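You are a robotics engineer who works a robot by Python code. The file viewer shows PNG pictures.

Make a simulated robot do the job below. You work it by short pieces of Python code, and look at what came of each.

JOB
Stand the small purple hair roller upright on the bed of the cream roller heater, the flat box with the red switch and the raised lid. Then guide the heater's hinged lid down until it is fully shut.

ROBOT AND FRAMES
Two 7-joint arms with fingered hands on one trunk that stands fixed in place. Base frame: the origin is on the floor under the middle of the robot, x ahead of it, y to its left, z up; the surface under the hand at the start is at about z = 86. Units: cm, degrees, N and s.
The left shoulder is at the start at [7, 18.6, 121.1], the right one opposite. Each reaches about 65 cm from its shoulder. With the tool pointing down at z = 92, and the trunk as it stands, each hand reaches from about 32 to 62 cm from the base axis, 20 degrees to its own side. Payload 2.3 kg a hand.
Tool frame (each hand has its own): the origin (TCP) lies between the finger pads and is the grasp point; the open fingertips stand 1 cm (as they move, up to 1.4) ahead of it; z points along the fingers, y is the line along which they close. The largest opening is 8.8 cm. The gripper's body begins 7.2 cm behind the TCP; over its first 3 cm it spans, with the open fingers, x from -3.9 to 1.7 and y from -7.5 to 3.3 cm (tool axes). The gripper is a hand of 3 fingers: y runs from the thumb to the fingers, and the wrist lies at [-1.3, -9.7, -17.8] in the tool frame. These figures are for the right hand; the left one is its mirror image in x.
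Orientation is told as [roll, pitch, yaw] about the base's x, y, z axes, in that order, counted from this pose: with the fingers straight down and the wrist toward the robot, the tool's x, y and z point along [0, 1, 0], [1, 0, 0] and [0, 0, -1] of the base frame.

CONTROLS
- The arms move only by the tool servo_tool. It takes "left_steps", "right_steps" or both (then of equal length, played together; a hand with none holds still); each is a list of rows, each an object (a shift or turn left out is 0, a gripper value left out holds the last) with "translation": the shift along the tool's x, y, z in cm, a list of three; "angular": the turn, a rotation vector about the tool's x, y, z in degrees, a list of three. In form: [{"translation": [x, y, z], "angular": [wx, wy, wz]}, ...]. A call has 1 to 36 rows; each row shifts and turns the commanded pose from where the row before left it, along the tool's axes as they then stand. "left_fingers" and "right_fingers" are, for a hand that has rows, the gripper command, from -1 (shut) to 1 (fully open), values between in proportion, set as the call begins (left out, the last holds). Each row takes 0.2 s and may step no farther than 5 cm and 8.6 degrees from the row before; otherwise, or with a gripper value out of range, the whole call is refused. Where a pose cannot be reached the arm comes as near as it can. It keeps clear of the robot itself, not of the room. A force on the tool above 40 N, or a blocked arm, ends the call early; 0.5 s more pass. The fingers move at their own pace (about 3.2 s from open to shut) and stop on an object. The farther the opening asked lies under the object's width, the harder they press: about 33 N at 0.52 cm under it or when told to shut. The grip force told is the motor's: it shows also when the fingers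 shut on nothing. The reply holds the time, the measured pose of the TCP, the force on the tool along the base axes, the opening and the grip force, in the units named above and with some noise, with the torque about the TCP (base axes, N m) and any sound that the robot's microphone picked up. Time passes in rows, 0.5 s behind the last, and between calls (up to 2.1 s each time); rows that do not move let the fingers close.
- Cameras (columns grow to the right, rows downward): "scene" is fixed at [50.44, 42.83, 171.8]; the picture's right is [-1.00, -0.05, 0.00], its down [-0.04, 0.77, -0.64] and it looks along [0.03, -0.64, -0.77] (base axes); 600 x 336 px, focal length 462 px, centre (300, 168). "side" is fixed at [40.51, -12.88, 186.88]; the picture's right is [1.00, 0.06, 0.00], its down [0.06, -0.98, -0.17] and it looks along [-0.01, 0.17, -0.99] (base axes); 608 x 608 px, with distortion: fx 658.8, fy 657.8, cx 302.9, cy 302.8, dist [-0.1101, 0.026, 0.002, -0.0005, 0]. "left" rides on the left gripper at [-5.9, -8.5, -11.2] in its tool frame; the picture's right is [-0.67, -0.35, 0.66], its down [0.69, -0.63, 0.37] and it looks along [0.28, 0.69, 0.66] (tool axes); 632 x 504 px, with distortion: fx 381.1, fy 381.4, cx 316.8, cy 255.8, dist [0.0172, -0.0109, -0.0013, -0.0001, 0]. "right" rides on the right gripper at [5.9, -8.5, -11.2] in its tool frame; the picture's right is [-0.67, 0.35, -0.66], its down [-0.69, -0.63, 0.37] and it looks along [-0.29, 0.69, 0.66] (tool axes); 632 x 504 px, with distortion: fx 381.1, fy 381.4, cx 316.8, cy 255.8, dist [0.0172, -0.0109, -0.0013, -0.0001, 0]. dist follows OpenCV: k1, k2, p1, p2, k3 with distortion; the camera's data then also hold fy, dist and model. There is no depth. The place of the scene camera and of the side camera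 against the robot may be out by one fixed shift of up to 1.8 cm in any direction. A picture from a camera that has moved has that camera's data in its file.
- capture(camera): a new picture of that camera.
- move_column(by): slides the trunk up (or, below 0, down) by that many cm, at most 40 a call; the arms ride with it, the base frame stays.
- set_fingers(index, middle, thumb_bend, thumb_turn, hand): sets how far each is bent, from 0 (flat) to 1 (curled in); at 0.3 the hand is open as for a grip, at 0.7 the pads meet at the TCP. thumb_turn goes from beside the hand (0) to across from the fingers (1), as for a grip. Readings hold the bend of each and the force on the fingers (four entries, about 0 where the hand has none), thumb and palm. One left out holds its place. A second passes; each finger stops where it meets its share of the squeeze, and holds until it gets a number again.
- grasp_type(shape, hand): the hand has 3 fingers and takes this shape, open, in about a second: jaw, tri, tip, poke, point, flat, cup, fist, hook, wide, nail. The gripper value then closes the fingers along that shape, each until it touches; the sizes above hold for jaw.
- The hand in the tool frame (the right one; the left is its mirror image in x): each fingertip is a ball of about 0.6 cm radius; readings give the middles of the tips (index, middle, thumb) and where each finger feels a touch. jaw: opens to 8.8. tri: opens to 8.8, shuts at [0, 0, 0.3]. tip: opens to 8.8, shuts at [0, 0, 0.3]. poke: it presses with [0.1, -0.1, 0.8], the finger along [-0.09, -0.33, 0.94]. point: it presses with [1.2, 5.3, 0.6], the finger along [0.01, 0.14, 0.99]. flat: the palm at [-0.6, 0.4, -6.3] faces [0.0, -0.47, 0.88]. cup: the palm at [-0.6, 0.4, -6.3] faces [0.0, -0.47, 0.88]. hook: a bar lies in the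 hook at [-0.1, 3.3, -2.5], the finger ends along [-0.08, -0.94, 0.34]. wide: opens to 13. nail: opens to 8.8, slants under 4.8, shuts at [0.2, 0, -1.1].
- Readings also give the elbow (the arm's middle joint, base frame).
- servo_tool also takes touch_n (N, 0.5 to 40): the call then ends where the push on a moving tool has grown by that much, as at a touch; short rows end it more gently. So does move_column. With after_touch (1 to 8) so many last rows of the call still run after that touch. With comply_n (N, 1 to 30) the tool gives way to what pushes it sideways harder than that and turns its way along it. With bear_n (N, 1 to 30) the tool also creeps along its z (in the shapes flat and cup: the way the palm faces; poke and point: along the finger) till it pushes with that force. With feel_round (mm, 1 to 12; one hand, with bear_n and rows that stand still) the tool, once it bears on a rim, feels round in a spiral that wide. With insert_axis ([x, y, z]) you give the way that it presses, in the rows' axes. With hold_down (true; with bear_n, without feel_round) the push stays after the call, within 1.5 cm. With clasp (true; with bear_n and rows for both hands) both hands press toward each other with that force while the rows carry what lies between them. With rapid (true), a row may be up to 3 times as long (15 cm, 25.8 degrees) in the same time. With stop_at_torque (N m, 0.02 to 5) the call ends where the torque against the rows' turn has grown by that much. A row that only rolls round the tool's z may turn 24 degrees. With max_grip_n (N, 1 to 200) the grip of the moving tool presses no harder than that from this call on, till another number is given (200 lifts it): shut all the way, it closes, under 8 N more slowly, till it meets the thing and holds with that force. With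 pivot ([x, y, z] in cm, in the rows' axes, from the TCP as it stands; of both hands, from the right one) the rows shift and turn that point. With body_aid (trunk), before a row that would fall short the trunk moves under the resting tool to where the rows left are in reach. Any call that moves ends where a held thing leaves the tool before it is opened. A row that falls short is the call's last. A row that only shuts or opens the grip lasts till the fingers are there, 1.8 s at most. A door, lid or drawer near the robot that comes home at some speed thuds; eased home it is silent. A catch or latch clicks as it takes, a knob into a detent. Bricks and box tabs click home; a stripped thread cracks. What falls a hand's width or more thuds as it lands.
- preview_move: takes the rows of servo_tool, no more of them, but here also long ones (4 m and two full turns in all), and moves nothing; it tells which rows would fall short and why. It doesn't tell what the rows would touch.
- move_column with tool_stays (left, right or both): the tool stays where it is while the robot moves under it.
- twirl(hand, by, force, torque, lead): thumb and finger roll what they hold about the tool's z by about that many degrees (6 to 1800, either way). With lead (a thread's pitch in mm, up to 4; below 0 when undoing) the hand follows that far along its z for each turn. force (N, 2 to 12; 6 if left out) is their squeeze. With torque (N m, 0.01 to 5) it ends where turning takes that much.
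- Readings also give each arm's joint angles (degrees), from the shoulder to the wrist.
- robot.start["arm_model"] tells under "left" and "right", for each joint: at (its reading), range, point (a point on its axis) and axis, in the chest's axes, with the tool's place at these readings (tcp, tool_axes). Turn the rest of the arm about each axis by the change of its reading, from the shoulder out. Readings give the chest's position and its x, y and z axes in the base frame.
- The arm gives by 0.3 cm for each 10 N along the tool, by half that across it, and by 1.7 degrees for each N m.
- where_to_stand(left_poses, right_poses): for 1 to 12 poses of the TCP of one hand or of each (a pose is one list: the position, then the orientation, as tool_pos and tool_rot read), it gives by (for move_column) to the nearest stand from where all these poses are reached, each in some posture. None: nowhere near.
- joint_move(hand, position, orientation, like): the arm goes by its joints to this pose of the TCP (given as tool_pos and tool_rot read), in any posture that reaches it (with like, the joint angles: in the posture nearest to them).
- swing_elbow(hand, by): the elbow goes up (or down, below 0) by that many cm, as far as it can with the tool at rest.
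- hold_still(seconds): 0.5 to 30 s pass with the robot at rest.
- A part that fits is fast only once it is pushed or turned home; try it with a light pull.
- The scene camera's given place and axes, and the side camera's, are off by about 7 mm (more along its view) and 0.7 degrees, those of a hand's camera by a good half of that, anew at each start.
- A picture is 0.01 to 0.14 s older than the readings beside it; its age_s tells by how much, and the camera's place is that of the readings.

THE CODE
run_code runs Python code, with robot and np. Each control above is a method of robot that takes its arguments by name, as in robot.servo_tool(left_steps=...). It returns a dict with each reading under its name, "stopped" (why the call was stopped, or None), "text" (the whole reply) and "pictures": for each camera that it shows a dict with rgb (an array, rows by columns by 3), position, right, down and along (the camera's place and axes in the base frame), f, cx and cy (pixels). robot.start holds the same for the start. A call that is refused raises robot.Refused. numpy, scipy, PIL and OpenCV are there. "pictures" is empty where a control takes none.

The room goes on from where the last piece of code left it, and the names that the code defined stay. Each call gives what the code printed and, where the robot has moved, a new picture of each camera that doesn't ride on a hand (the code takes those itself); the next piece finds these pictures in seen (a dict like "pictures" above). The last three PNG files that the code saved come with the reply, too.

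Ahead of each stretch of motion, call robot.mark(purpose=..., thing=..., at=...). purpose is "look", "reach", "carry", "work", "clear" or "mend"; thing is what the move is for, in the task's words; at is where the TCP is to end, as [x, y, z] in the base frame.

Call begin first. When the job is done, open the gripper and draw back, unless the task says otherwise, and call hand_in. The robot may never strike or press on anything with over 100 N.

Request:
begin()

```text
The code runs in /workdir/runs/start0.
time_s: 0.0
left_tool_pos: [44.73, 12.05, 121.7]
left_tool_rot: [0.1, 0.2, 0.1]
left_force: [0.0, 0.5, 0.1]
left_moment: [0.02, -0.03, 0.0]
left_gripper_width: 8.76
left_finger_force: 0.0
left_shape: jaw
left_bend: [0.3, 0.3, 0.3, 0.97]
left_finger forces: [0.1, 0.1, 0.0, 0.0, 0.0, 0.0]
left_fingertips: [[-0.54, 4.9, 0.27], [0.91, 4.98, 0.33], [0.07, -5.01, 0.13]]
left_joint angles: [149.6, 28.0, 52.7, 93.3, 110.3, 64.1, -126.0]
left_elbow: [18.77, 27.76, 138.62]
right_tool_pos: [40.33, -18.6, 129.8]
right_tool_rot: [0.1, 0.1, 0.0]
right_force: [0.0, 0.1, 1.1]
right_moment: [0.0, 0.0, -0.03]
right_gripper_width: 8.77
right_finger_force: 0.0
right_shape: jaw
right_bend: [0.3, 0.3, 0.3, 0.97]
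right_finger forces: [0.0, 0.1, 0.0, 0.1, 0.1, 0.0]
right_fingertips: [[0.5, 4.98, 0.27], [-0.84, 4.97, 0.33], [-0.03, -5.0, 0.11]]
right_joint angles: [160.1, 38.6, 57.0, 86.5, 116.1, 81.6, -141.5]
right_elbow: [14.62, -31.42, 138.73]
trunk travel left (down, up): [-76.9, 7.1]
chest position: [0.5, -0.08, 121.07]
chest axes: [[1.0, 0.0, -0.0042], [0.0, 1.0, 0.0006], [0.0042, -0.0006, 1.0]]
at 0 s; pictures: scene, side
```

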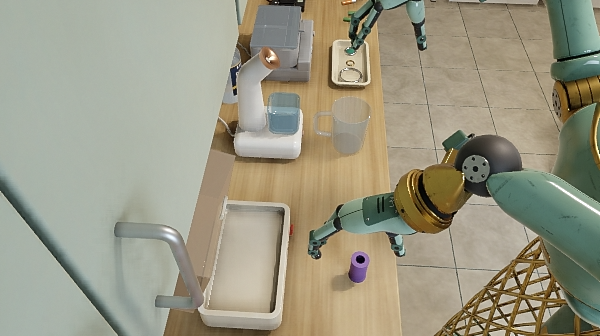

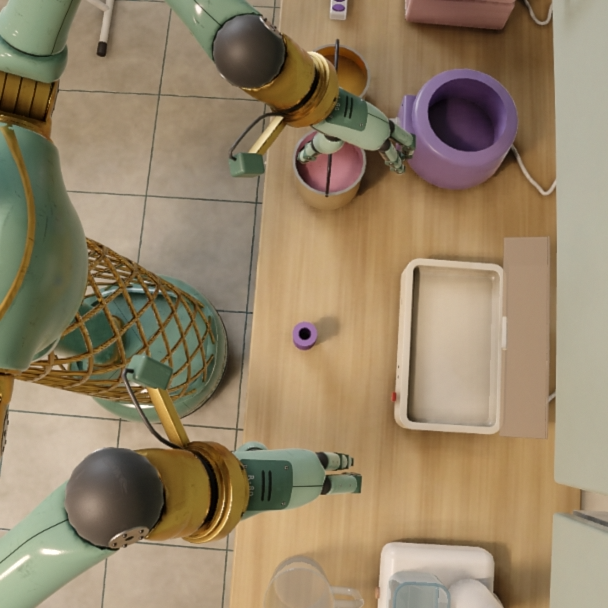

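```python
from PIL import Image
import cv2
print(robot.start.keys())
P=robot.start['pictures']
for k,v in P.items():
    print(k,{a:b for a,b in v.items() if a!='rgb'})
def crop(rgb,box,s,name):
    im=Image.fromarray(rgb).crop(box); im=im.resize((im.width*s,im.height*s),Image.BICUBIC); im.save(name)
crop(P['scene']['rgb'],(150,130,410,336),4,'a.png')
crop(P['side']['rgb'],(270,215,580,455),4,'b.png')
L=robot.capture(camera='left');R=robot.capture(camera='right')
print(L.keys())
Image.fromarray(np.hstack([L['pictures']['left']['rgb'],R['pictures']['right']['rgb']])).save('c.png')
print(robot.start['arm_model'])
```

```text
dict_keys(['stopped', 'text', 'time_s', 'left_tool_pos', 'left_tool_rot', 'left_force', 'left_moment', 'left_gripper_width', 'left_finger_force', 'left_shape', 'left_bend', 'left_finger forces', 'left_fingertips', 'left_joint angles', 'left_elbow', 'right_tool_pos', 'right_tool_rot', 'right_force', 'right_moment', 'right_gripper_width', 'right_finger_force', 'right_shape', 'right_bend', 'right_finger forces', 'right_fingertips', 'right_joint angles', 'right_elbow', 'trunk travel left (down, up)', 'chest position', 'chest axes', 'pictures', 'arm_model'])
scene {'position': array([ 50.44,  42.83, 171.8 ]), 'right': array([-0.9987, -0.0503,  0.    ]), 'down': array([-0.0385,  0.7656, -0.6422]), 'along': array([ 0.0323, -0.6414, -0.7665]), 'f': 461.6, 'cx': 300.0, 'cy': 168.0, 'age_s': 0.087}
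right {'position': array([ 32.  , -12.66, 141.13]), 'right': array([ 0.3496, -0.6698,  0.6551]), 'down': array([-0.6292, -0.6859, -0.3656]), 'along': array([ 0.6942, -0.2844, -0.6612]), 'f': 381.1, 'cx': 316.8, 'cy': 255.8, 'fy': 381.4, 'dist': array([ 0.0172, -0.0109, -0.0013, -0.0001,  0.    ]), 'model': 'radial', 'age_s': 0.084}
left {'position': array([ 36.28,   5.98, 132.92]), 'right': array([-0.3479, -0.6703, -0.6554]), 'down': array([-0.6312,  0.6844, -0.3649]), 'along': array([ 0.6932,  0.2867, -0.6612]), 'f': 381.1, 'cx': 316.8, 'cy': 255.8, 'fy': 381.4, 'dist': array([ 0.0172, -0.0109, -0.0013, -0.0001,  0.    ]), 'model': 'radial', 'age_s': 0.08}
side {'position': array([ 40.51, -12.88, 186.88]), 'right': array([0.9981, 0.0621, 0.    ]), 'down': array([ 0.0612, -0.9832, -0.172 ]), 'along': array([-0.0107,  0.1717, -0.9851]), 'f': 658.8, 'cx': 302.9, 'cy': 302.8, 'fy': 657.8, 'dist': array([-0.1101,  0.026 ,  0.002 , -0.0005,  0.    ]), 'model': 'radial', 'age_s': 0.092}
dict_keys(['stopped', 'text', 'taken', 'pictures'])
{'left': {'at': [149.6, 28.02, 52.65, 93.29, 110.32, 64.13, -125.95], 'range': [[-66.0, 170.0], [-23.0, 147.0], [-147.0, 147.0], [2.0, 144.0], [-164.0, 164.0], [-115.0, 115.0], [-172.0, 172.0]], 'point': [[6.49, 13.29, -0.01], [6.49, 18.66, -0.01], [9.53, 21.89, 5.23], [18.28, 27.81, 17.49], [24.02, 23.88, 19.07], [33.87, 13.43, 18.71], [37.21, 13.43, 14.34]], 'axis': [[0.0, -1.0, 0.0006], [-0.8646, 0.0003, 0.5025], [-0.4436, -0.4702, -0.763], [0.5442, 0.5351, -0.6461], [-0.6855, 0.7276, 0.0253], [0.6426, 0.5883, 0.491], [-0.6072, 0.0001, 0.7946]], 'slides': [False, False, False, False, False, False, False], 'tcp': [43.68, 12.15, 0.99], 'tool_axes': [[-0.0011, 1.0, -0.0009], [1.0, 0.0011, 0.0067], [0.0067, -0.0009, -1.0]]}, 'right': {'at': [160.1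, 38.61, 57.05, 86.46, 116.12, 81.64, -141.5], 'range': [[-66.0, 170.0], [-23.0, 147.0], [-147.0, 147.0], [2.0, 144.0], [-164.0, 164.0], [-115.0, 115.0], [-172.0, 172.0]], 'point': [[6.49, -13.15, 0.01], [6.49, -18.52, 0.01], [8.29, -22.8, 5.06], [14.09, -31.28, 17.57], [19.35, -28.64, 21.61], [29.45, -19.8, 26.71], [32.79, -19.79, 22.34]], 'axis': [[0.0, -1.0, 0.0006], [0.9417, -0.0002, -0.3363], [0.2628, -0.6236, 0.7362], [-0.6761, 0.4254, 0.6016], [0.7033, 0.6162, 0.3547], [-0.495, 0.7825, -0.3778], [0.6072, 0.0004, -0.7946]], 'slides': [False, False, False, False, False, False, False], 'tcp': [39.25, -18.52, 8.99], 'tool_axes': [[-0.0005, 1.0, 0.0002], [1.0, 0.0005, 0.0067], [0.0067, 0.0002, -1.0]]}}
at 0 s; pictures: a.png, b.png, c.png
```

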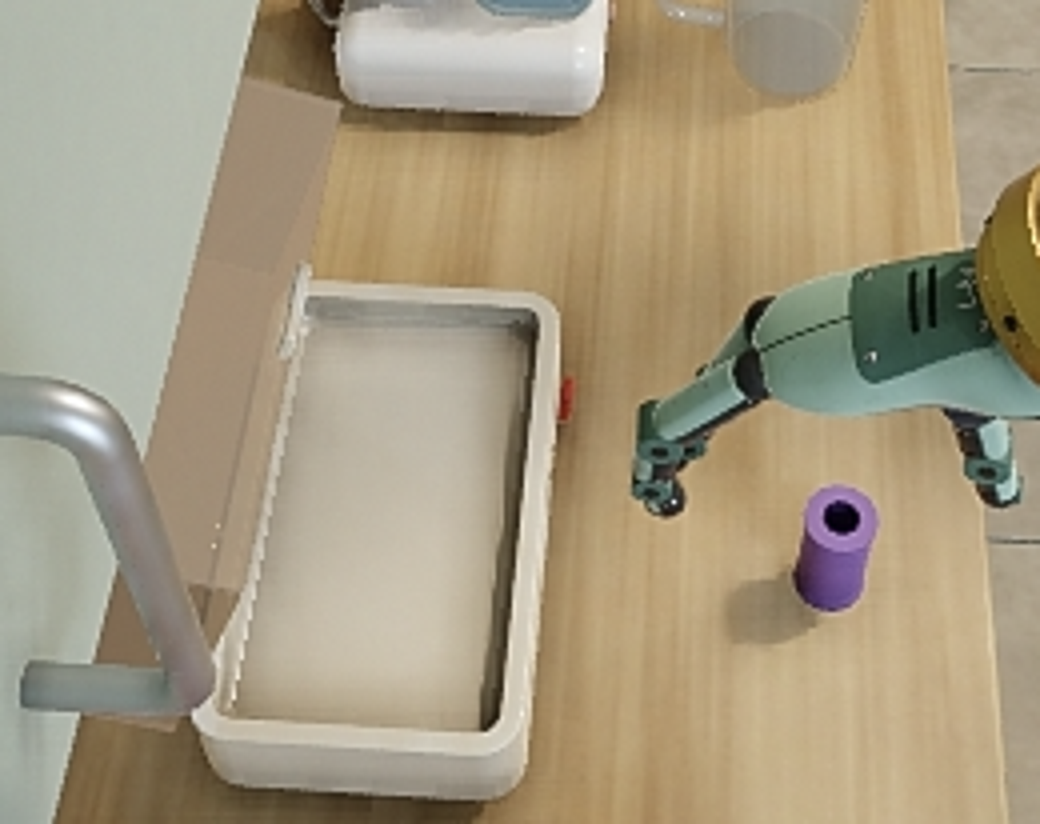

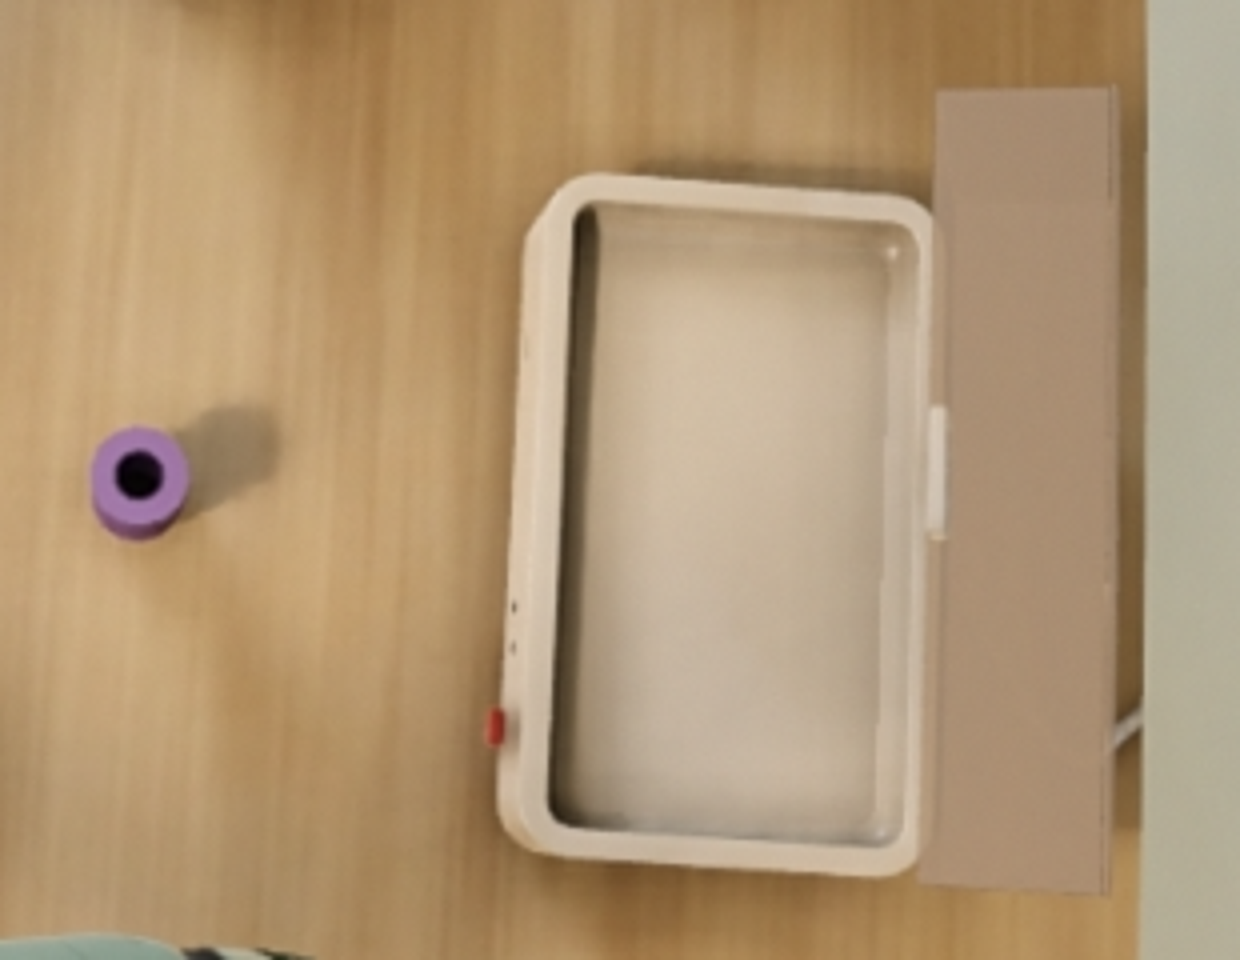

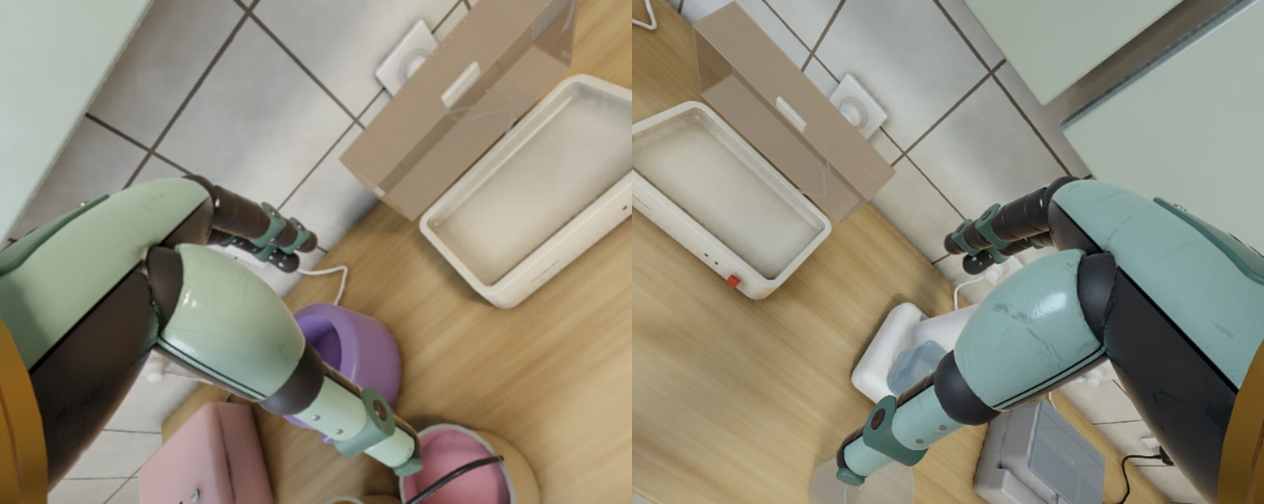

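```python
PL=L['pictures']['left'];PR=R['pictures']['right']
crop(PL['rgb'],(320,0,632,320),4,'a.png')
crop(PR['rgb'],(0,0,290,310),4,'b.png')
crop(P['scene']['rgb'],(160,140,300,336),6,'c.png')
```

```text
at 0 s; pictures: a.png, b.png, c.png
```

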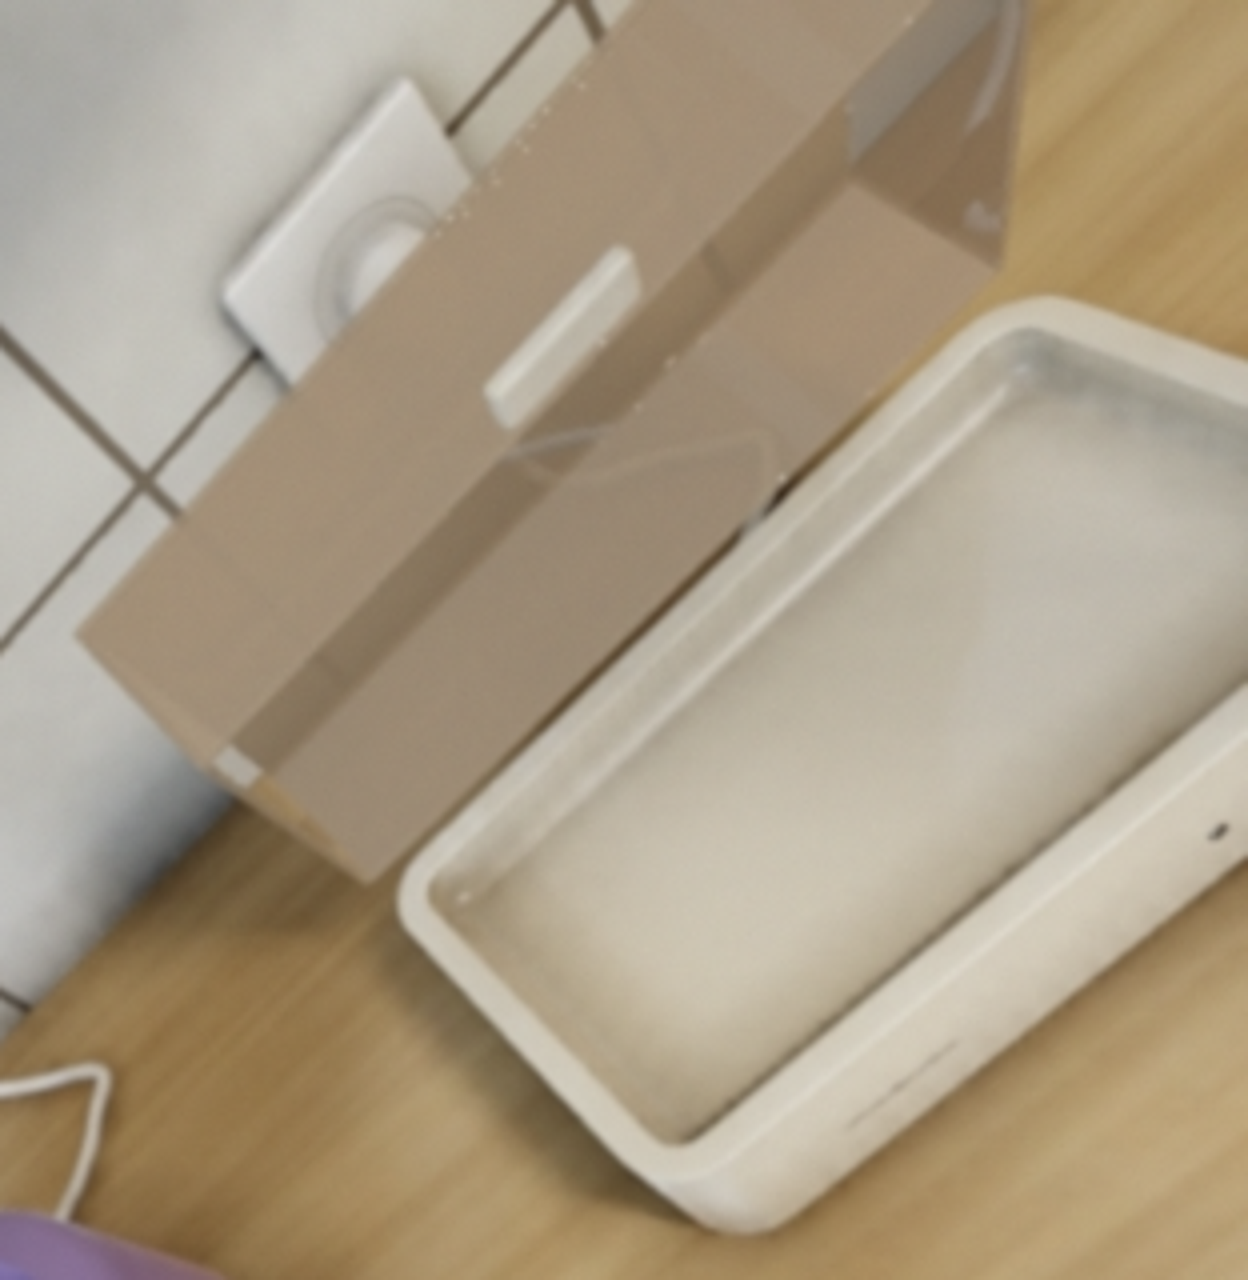

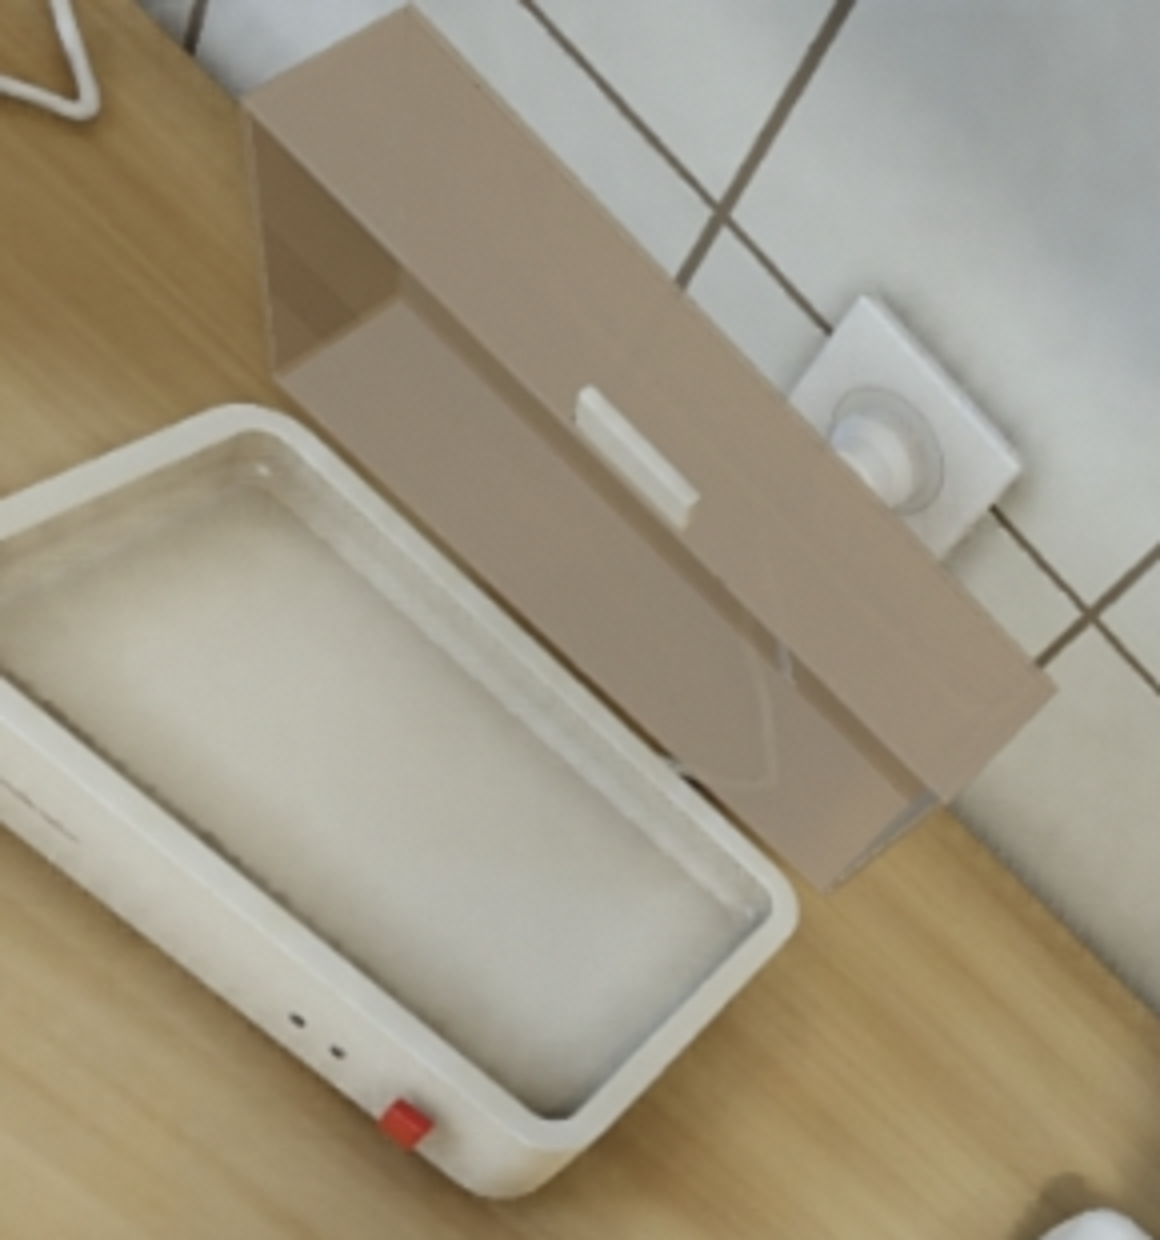

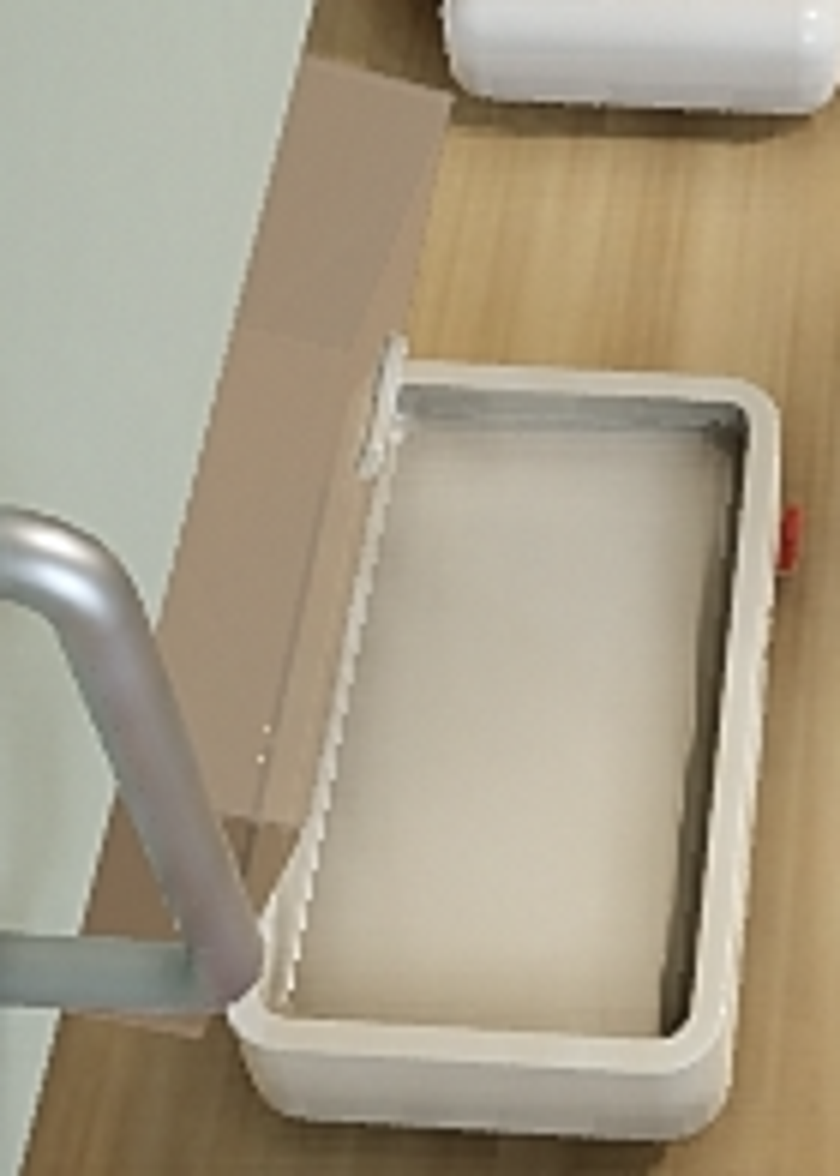

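```python
def K(c): return np.array([[c['f'],0,c['cx']],[0,c.get('fy',c['f']),c['cy']],[0,0,1.]])
def Rm(c): return np.array([c['right'],c['down'],c['along']])
def ray(c,u,v):
    d=np.array(c.get('dist',np.zeros(5)),float)
    p=cv2.undistortPoints(np.array([[[u,v]]],float),K(c),d)[0,0]
    r=Rm(c).T@np.array([p[0],p[1],1]); return np.array(c['position']),r/np.linalg.norm(r)
def proj(c,X):
    X=np.atleast_2d(np.array(X,float)); Y=(X-c['position'])@Rm(c).T
    d=np.array(c.get('dist',np.zeros(5)),float)
    return cv2.projectPoints(Y,np.zeros(3),np.zeros(3),K(c),d)[0][:,0]
def tri(obs):
    A=np.zeros((3,3));b=np.zeros(3)
    for c,u,v in obs:
        o,r=ray(c,u,v);M=np.eye(3)-np.outer(r,r);A+=M;b+=M@o
    X=np.linalg.solve(A,b)
    return X.round(2),[ (proj(c,X)[0]-[u,v]).round(1).tolist() for c,u,v in obs]
def atz(c,u,v,z):
    o,r=ray(c,u,v);return (o+r*(z-o[2])/r[2]).round(2)
SC,SD=P['scene'],P['side']
l=lambda x,y:(PL,320+x/4,y/4)
r_=lambda x,y:(PR,x/4,y/4)
sc=lambda x,y:(SC,150+x/4,130+y/4)
sc6=lambda x,y:(SC,160+x/6,140+y/6)
sd=lambda x,y:(SD,270+x/4,215+y/4)
pts={
'lid top +y back':[l(75,635),r_(410,4),sd(1117,85)],
'lid top +y front':[l(208,768),r_(241,100),sd(937,90)],
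'lid top -y back':[r_(1058,688),sd(1110,894)],
'lid top -y front':[r_(943,806),sd(920,884),sc6(453,97)],
'lid hinge +y':[l(367,885),r_(275,380)],
'lid hinge -y':[l(1003,270),r_(826,895)],
'tab +y top':[l(487,392),r_(587,388),sd(938,407),sc6(366,470)],
'tab -y top':[l(622,247),r_(697,494),sd(936,533),sc6(396,338)],
'switch':[r_(405,1124),sd(494,727),sc6(790,538)],
'dot1':[l(1218,831),r_(297,1020),sd(514,607)],
'glint +y':[l(463,897),r_(262,470),sd(892,252)],
'roller top':[sd(139,474),sc(841,516)],
'rim in +y back':[l(430,885),r_(258,430),sd(912,228)],
'rim in -y back':[l(1025,328),r_(770,908),sd(897,840)],
'rim in +y front':[l(675,1145),sd(580,208),sc6(685,1030)],
'rim in -y front':[r_(555,1120),sd(555,820),sc6(743,405)],
}
for k,o in pts.items(): print(k,*tri(o))
print(atz(*sc(830,580),86),atz(*sd(138,497),86))
for z in (90,91,92,93): print(z,atz(*sc(841,516),z),atz(*sd(139,474),z),atz(*sd(91,474),z),atz(*sd(188,474),z))
```

```text
lid top +y back [ 69.49   9.8  109.09] [[-7.5, 4.6], [-1.6, -2.6], [-1.5, 9.1]]
lid top +y front [ 64.29   9.7  107.31] [[-8.8, 4.7], [-2.0, -2.8], [-1.8, 9.5]]
lid top -y back [ 69.4  -14.2  109.17] [[-2.5, -3.0], [-0.3, 4.0]]
lid top -y front [ 65.08 -14.26 106.21] [[-3.0, -2.8], [3.8, 4.3], [2.4, 0.5]]
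lid hinge +y [67.99  8.76 95.19] [[-0.3, -0.3], [-0.3, 0.3]]
lid hinge -y [ 68.58 -14.56  94.63] [[-0.3, -0.2], [-0.2, 0.2]]
tab +y top [ 6.5160e+01 -9.0000e-02  1.0773e+02] [[-9.6, 13.0], [-2.7, -1.0], [5.4, 6.9], [3.9, -4.1]]
tab -y top [ 64.82  -3.98 108.28] [[-9.9, 10.9], [-1.9, -0.9], [4.3, 6.4], [4.0, -2.7]]
switch [54.4  -9.66 88.74] [[-5.6, -2.0], [4.4, 4.4], [2.1, -0.1]]
dot1 [53.6  -5.68 92.64] [[-1.2, 1.9], [-3.1, -4.9], [-1.2, 5.4]]
glint +y [66.82  7.76 93.16] [[-5.6, 3.3], [-1.2, -3.0], [-2.1, 7.4]]
roller top [40.56 -1.04 92.83] [[3.6, 0.8], [2.8, 0.5]]
rim in +y back [67.11  8.33 94.36] [[-6.6, 4.1], [-0.1, -3.0], [-2.8, 8.1]]
rim in -y back [ 66.84 -13.11  94.51] [[-4.1, 2.1], [-0.8, -2.9], [-3.0, 4.9]]
rim in +y front [56.35  9.12 91.81] [[-9.5, 10.3], [3.8, 6.8], [2.5, -3.0]]
rim in -y front [ 56.19 -12.89  92.1 ] [[-4.4, -2.1], [4.0, 4.0], [2.2, 0.0]]
[40.97 -1.24 86.  ] [40.01 -0.98 86.  ]
90 [40.76 -2.69 90.  ] [40.02 -0.59 90.  ] [38.24 -0.7  90.  ] [41.83 -0.48 90.  ]
91 [40.88 -2.14 91.  ] [40.02 -0.72 91.  ] [38.27 -0.83 91.  ] [41.82 -0.61 91.  ]
92 [41.   -1.58 92.  ] [40.03 -0.84 92.  ] [38.29 -0.95 92.  ] [41.8  -0.73 92.  ]
93 [41.12 -1.02 93.  ] [40.03 -0.97 93.  ] [38.31 -1.08 93.  ] [41.79 -0.86 93.  ]
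at 0 s; pictures: none, as the robot has not moved
```

```python
from scipy.spatial.transform import Rotation as Rot
from PIL import ImageDraw
R0=np.array([[0,1,0],[1,0,0],[0,0,-1.]]).T
def Rt(rpy): return Rot.from_euler('xyz',rpy,degrees=True).as_matrix()@R0
def rpy_of(Rx): return Rot.from_matrix(Rx@R0.T).as_euler('xyz',degrees=True)
def tips(s,h): return np.array(s[h+'_tool_pos'])+np.array(s[h+'_fingertips'])@Rt(s[h+'_tool_rot']).T
S0=robot.start
def over(c,X,box,s):
    im=Image.fromarray(c['rgb']).crop(box); im=im.resize((im.width*s,im.height*s),Image.BICUBIC)
    d=ImageDraw.Draw(im)
    if len(X):
      for u,v in proj(c,X):
        x,y=(u-box[0])*s,(v-box[1])*s; d.ellipse((x-3,y-3,x+3,y+3),outline='red',fill='red')
    return im
T=np.vstack([tips(S0,'left'),tips(S0,'right')]);print(T)
ims=[over(SC,T,(300,215,420,275),8),over(SC,T,(330,0,450,60),8)]
def stack(ims,name,h=False):
    if h:
        W=sum(i.width for i in ims);H=max(i.height for i in ims)
    else:
        W=max(i.width for i in ims);H=sum(i.height for i in ims)
    o=Image.new('RGB',(W,H));p=0
    for i in ims:
        o.paste(i,(p,0) if h else (0,p));p+=i.width if h else i.height
    o.save(name)
stack(ims,'a.png')
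stack([over(SD,T,(290,125,425,185),8),over(SD,T,(235,435,370,500),8)],'b.png')
stack([over(PL,T,(230,190,450,500),3),over(PR,T,(180,190,400,500),3)],'c.png',True)
```

```text
[[ 49.62995857  11.51902329 121.41195539]
 [ 49.70722646  12.96926287 121.35420731]
 [ 39.71946223  12.11148185 121.58761133]
 [ 45.3095227  -18.09952952 129.52218175]
 [ 45.29941391 -19.43942276 129.45986065]
 [ 35.32981554 -18.62980797 129.69867462]]
at 0 s; pictures: a.png, b.png, c.png
```

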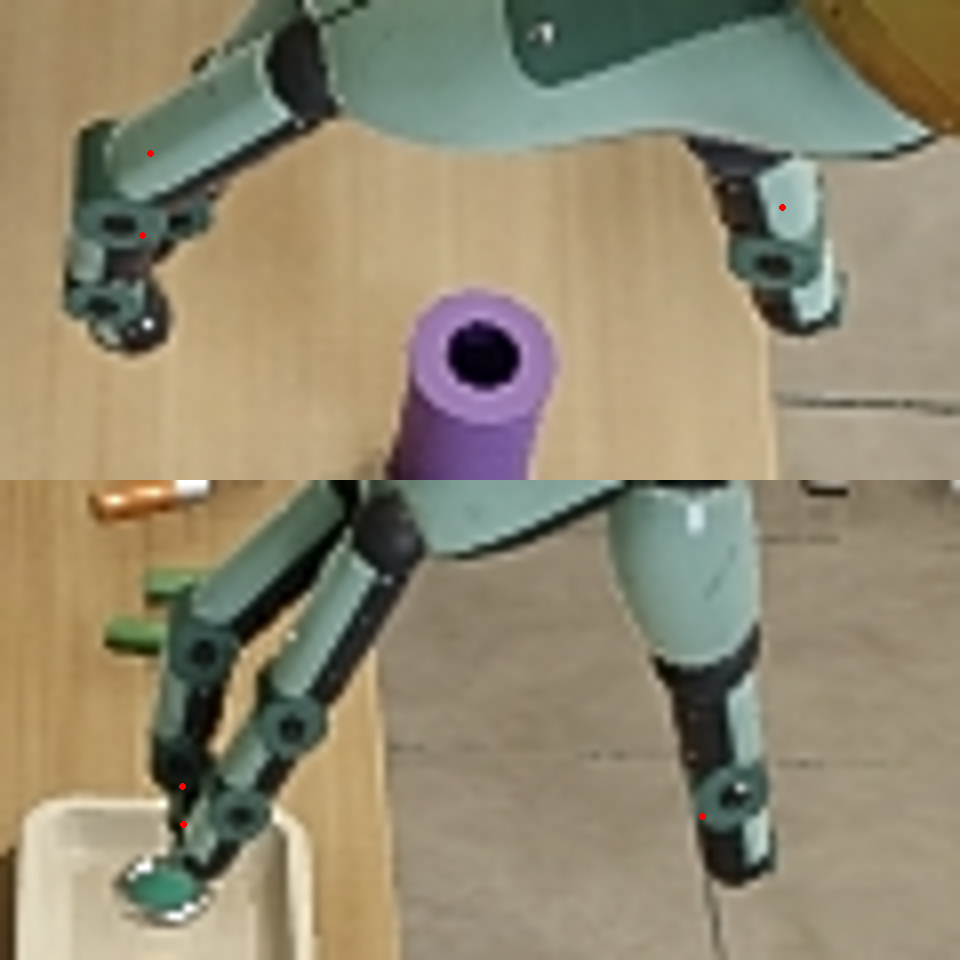

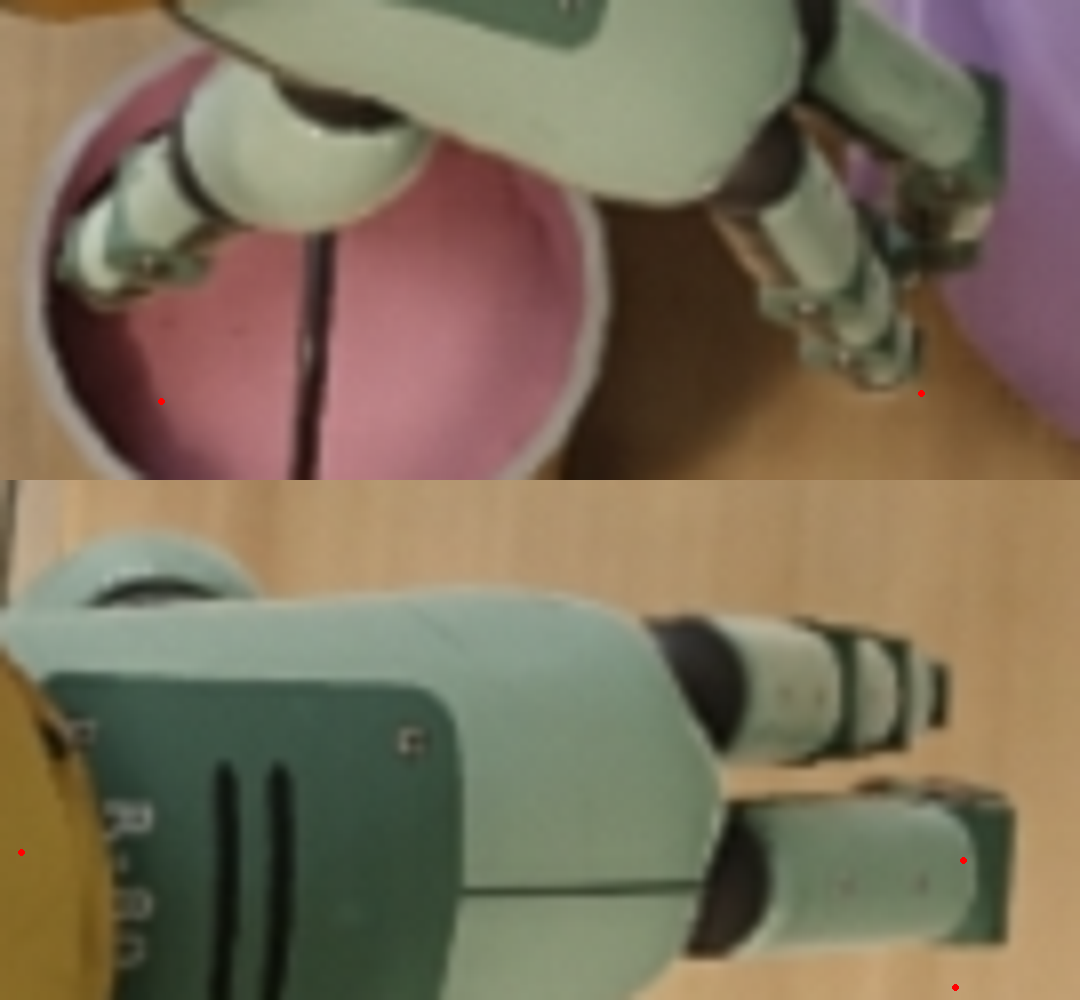

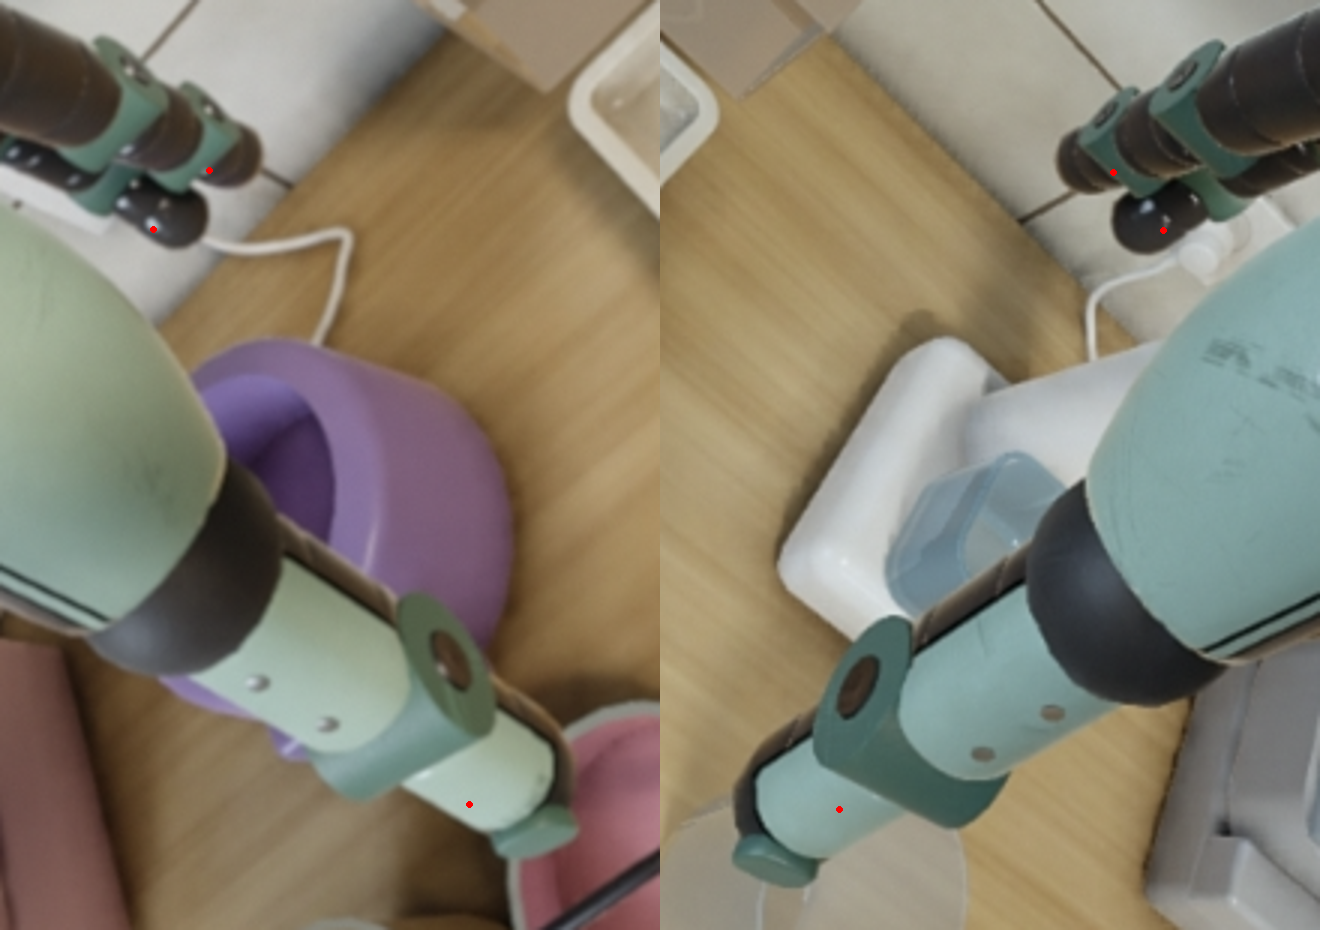

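```python
from scipy.optimize import least_squares
for n,c in (('scene',SC),('side',SD),('left',PL),('right',PR)): c['name']=n
names=['scene','side','left','right']
def corr(c,p):
    d=dict(c);R_=Rm(c); d['position']=np.array(c['position'])+R_.T@p[:3]
    R2=Rot.from_rotvec(np.radians(p[3:6])).as_matrix()@R_
    d['right'],d['down'],d['along']=R2;return d
known=[(T[1],(SC,300+132/8,215+316/8)),(T[2],(SC,300+797/8,215+298/8)),
(T[3],(SC,330+208/8,(850-480)/8)),(T[5],(SC,330+733/8,(855-480)/8)),
(T[0],(SD,290+875/8,125+355/8)),(T[2],(SD,290+110/8,125+268/8)),(T[3],(SD,235+885/8,435+(697-480)/8)),
(T[0],(PL,230+228/3,190+155/3)),(T[1],(PL,230+176/3,190+217/3)),
(T[3],(PR,180+(1088-660)/3,190+161/3)),(T[4],(PR,180+(1145-660)/3,190+222/3))]
pts['cable +y']=[l(103,1070),r_(92,112),(SD,545,194)]
def BA(pts,known,ks=2.5):
    keys=list(pts);X0=np.array([tri(pts[k])[0] for k in keys])
    def res(x):
        cp={n:x[6*i:6*i+6] for i,n in enumerate(names)};sh=x[24:27];X=x[27:].reshape(-1,3);r=[]
        for k,Xk in zip(keys,X):
            for c,u,v in pts[k]: r+=list((proj(corr(c,cp[c['name']]),Xk)[0]-[u,v])/0.8)
        for Xk,(c,u,v) in known: r+=list((proj(corr(c,cp[c['name']]),Xk)[0]-[u,v])/ks)
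        r+=list((Rm(SC).T@cp['scene'][:3]-sh)/0.5)+list((Rm(SD).T@cp['side'][:3]-sh)/0.5)+list(sh/1.0)
        r+=list(cp['scene'][3:]/0.45)+list(cp['side'][3:]/0.45)
        for n in ('left','right'): r+=list(cp[n]/0.27)
        return np.array(r)
    s=least_squares(res,np.r_[np.zeros(27),X0.ravel()],loss='soft_l1')
    cp={n:s.x[6*i:6*i+6] for i,n in enumerate(names)}
    for n in names: print(n,cp[n].round(2))
    print('shift',s.x[24:27].round(2))
    for k in keys: print(k,*tri([(corr(c,cp[c['name']]),u,v) for c,u,v in pts[k]]))
    for Xk,(c,u,v) in known: print(c['name'],(proj(corr(c,cp[c['name']]),Xk)[0]-[u,v]).round(1))
    return cp
CP=BA(pts,known)
```

```text
scene [-0.06 -0.98  1.67 -0.03 -0.11  0.29]
side [ 0.57  1.36  0.14  0.36 -0.17  0.23]
left [-0.25  0.2  -0.05  0.13  0.3  -0.12]
right [ 0.29  0.12  0.33  0.2  -0.24  0.09]
shift [ 0.34 -1.4  -0.45]
lid top +y back [ 70.86   9.56 107.92] [[0.1, -0.0], [-0.1, -0.1], [0.0, 0.1]]
lid top +y front [ 65.67   9.51 105.88] [[-1.1, -0.0], [0.0, 0.6], [-0.3, 0.4]]
lid top -y back [ 70.66 -15.39 108.23] [[0.1, 0.1], [0.0, -0.2]]
lid top -y front [ 65.38 -15.44 106.27] [[1.0, -0.2], [-0.7, -0.1], [-0.1, 0.4]]
lid hinge +y [70.98  9.6  91.71] [[0.0, 0.0], [0.0, -0.0]]
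lid hinge -y [ 70.82 -15.38  92.07] [[-0.3, -0.2], [-0.1, 0.2]]
tab +y top [ 65.51  -0.92 107.61] [[0.4, 1.7], [-0.8, 0.3], [1.5, -0.5], [0.3, -1.2]]
tab -y top [ 65.25  -4.82 108.08] [[0.4, -0.9], [0.1, 0.7], [0.6, -0.8], [0.2, 0.1]]
switch [ 54.71 -10.95  88.99] [[-0.7, 0.0], [0.3, 0.3], [-0.0, -0.1]]
dot1 [55.27 -6.47 88.89] [[0.9, 0.1], [-0.4, -0.4], [0.3, 0.2]]
glint +y [68.69  7.66 90.56] [[0.0, 0.0], [0.2, 0.1], [-0.1, -0.1]]
roller top [41.03 -2.83 92.57] [[0.1, -0.0], [0.1, -0.0]]
rim in +y back [68.95  8.23 91.89] [[-0.7, 0.8], [1.3, -0.0], [-0.7, 0.4]]
rim in -y back [ 68.92 -14.23  91.73] [[-0.5, 0.5], [0.3, -0.4], [-0.5, 0.5]]
rim in +y front [56.58  8.18 91.95] [[0.0, -0.2], [-0.2, -0.1], [-0.1, 0.0]]
rim in -y front [ 56.52 -14.15  92.26] [[0.2, 0.0], [-0.1, -0.1], [-0.0, 0.0]]
cable +y [78.51 23.27 86.12] [[0.2, -0.5], [-0.9, -0.0], [0.3, -0.2]]
scene [1.1 0.5]
scene [ 0.2 -0.4]
scene [-1.6  0.8]
scene [-0.9 -0.5]
side [-1.8  0.6]
side [-0.4 -0.8]
side [0.6 0.8]
left [1.1 0.3]
left [-0.5 -0.6]
right [ 1.  -0.1]
right [-0.7 -0.7]
at 0 s; pictures: none, as the robot has not moved
```

```python
from scipy.spatial.transform import Slerp
def cc(c,n): 
    c=dict(c);c['name']=n;return corr(c,CP[n])
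def rows_from(poses):
    rows=[]
    for (p0,Ra),(p1,Rb) in zip(poses[:-1],poses[1:]):
        rows.append({'translation':(Ra.T@(np.array(p1)-p0)).tolist(),'angular':Rot.from_matrix(Ra.T@Rb).as_rotvec(degrees=True).tolist()})
    return rows
def pose(s,h='right'): return np.array(s[h+'_tool_pos'],float),Rt(s[h+'_tool_rot'])
from math import comb
def bez(ctrl,Ra,Rb,n,ease=True):
    ctrl=np.array(ctrl,float);m=len(ctrl)-1;sl=Slerp([0,1],Rot.from_matrix([Ra,Rb]));out=[]
    for i in range(n+1):
        s=i/n
        if ease: s=0.5*s+0.5*(3*s*s-2*s**3)
        s=min(1,max(0,s))
        out.append((sum(comb(m,k)*s**k*(1-s)**(m-k)*ctrl[k] for k in range(m+1)),sl(s).as_matrix()))
    return out
def show(s,h='right'):
    print('stopped',s['stopped'],'t',s['time_s'])
    for k in s:
        if k.startswith(h): print(' ',k,s[k])
    print(' chest',s.get('chest position'), {k:s[k] for k in s if 'sound' in k})
cS,cD=cc(SC,'scene'),cc(SD,'side')
print(atz(cS,150+830/4,130+580/4,86),atz(cD,270+138/4,215+497/4,86))
p0=pose(S0)
for rpy in ([0,-10,20],[0,-12,20],[-15,-8,35],[15,-8,35]):
  for pl in ([60.5,-5,94.5],):
    Rg=Rt(rpy)
    r=robot.preview_move(right_steps=rows_from([p0,([41,-2.8,99],Rg),([41,-2.8,90.6],Rg),([45,-3,99],Rg),(np.array(pl)+[0,0,4],Rg),(pl,Rg)]))
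    print(rpy,pl,(pl+Rg@[-1.3,-9.7,-17.8]).round(1),r['text'])
```

```text
[40.91 -2.84 86.  ] [41.03 -2.93 86.  ]
[0, -10, 20] [60.5, -5, 94.5] [ 49.1 -10.5 110.3] every row is in reach
right fingertips at the last pose, as now bent (base frame): [[64.8, -2.9, 95.1], [65.4, -4.2, 95.1], [55.8, -6.7, 93.5]]
[0, -12, 20] [60.5, -5, 94.5] [ 48.6 -10.7 109.9] every row is in reach
right fingertips at the last pose, as now bent (base frame): [[64.8, -2.9, 95.3], [65.3, -4.2, 95.2], [55.8, -6.7, 93.3]]
[-15, -8, 35] [60.5, -5, 94.5] [ 48.7  -9.2 110.5] every row is in reach
right fingertips at the last pose, as now bent (base frame): [[64.1, -1.9, 94.8], [65.0, -2.9, 95.1], [56.4, -7.9, 93.7]]
[15, -8, 35] [60.5, -5, 94.5] [ 54.1 -16.7 109.8] right hand would fall short: row 4, 5 (row 4: the arm is stretched; short by 3.2 cm and 0.0 degrees; no clear posture reaches the last pose from here; with body_aid the robot looks for a place from which the rows are in reach)
right fingertips at the last pose, as now bent (base frame): [[64.1, -1.8, 95.1], [65.0, -2.8, 94.7], [56.3, -7.8, 93.7]]
at 0 s; pictures: scene, side
```

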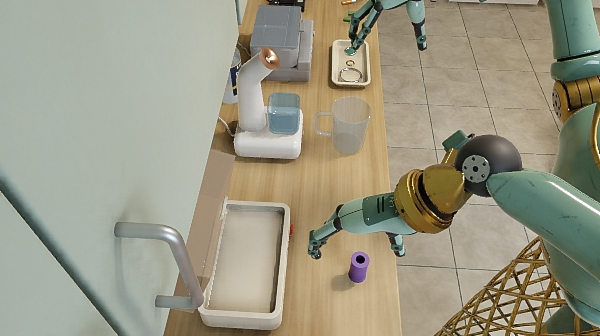

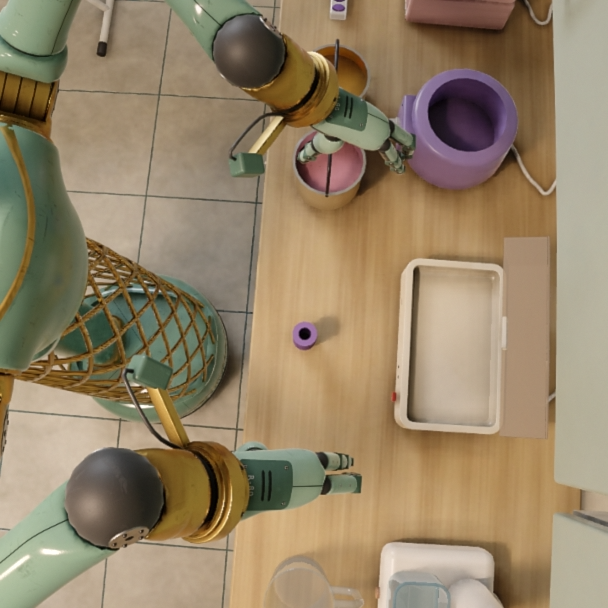

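```python
Rg=Rt([-8,-8,20])
G=np.array([40.95,-2.8,90.9])
pre=G+[0,0,5]
path=bez([p0[0],p0[0]+[0,5,-12],pre+[0,0,9],pre],p0[1],Rg,14)
rows=rows_from(path)
print(robot.preview_move(right_steps=rows)['text'])
robot.mark(purpose='reach',thing='small purple hair roller',at=G.tolist())
s=robot.servo_tool(right_steps=rows,right_fingers=0.4);show(s)
LOG=[S0,s]
def cap(n): return cc(robot.capture(camera=n)['pictures'][n],n)
c1=cap('right')
def circ(c,r,n=16): return np.array([[c[0]+r*np.cos(a),c[1]+r*np.sin(a),c[2]] for a in np.linspace(0,2*np.pi,n,endpoint=False)])
over(c1,np.vstack([tips(s,'right'),circ([41,-2.85,92.55],1.75),circ([41,-2.85,86],1.75)]),(0,0,632,504),2).save('a.png')
```

```text
every row is in reach
right fingertips at the last pose, as now bent (base frame): [[45.3, -0.7, 96.3], [45.8, -2.0, 96.4], [36.2, -4.5, 95.1]]
stopped None t 3.4
  right_tool_pos [41.0, -2.75, 95.82]
  right_tool_rot [-7.9, -8.2, 20.0]
  right_force [0.1, -0.1, -0.1]
  right_moment [-0.01, -0.01, -0.02]
  right_gripper_width 6.34
  right_finger_force 0.2
  right_shape jaw
  right_bend [0.42, 0.42, 0.41, 0.99]
  right_finger forces [0.0, 0.0, 0.0, 0.0, 0.0, 0.0]
  right_fingertips [[0.5, 3.63, 0.38], [-0.86, 3.5, 0.29], [-0.01, -3.77, 0.31]]
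  right_joint angles [109.7, 9.5, 44.4, 118.0, 33.4, 59.8, -65.1]
  right_elbow [29.27, -20.83, 127.1]
  right joints allow a turn about the tool's z of [140.0, -150.0]
 chest [0.6, 0.08, 121.21] {}
at 3 s; pictures: scene, side, a.png
```

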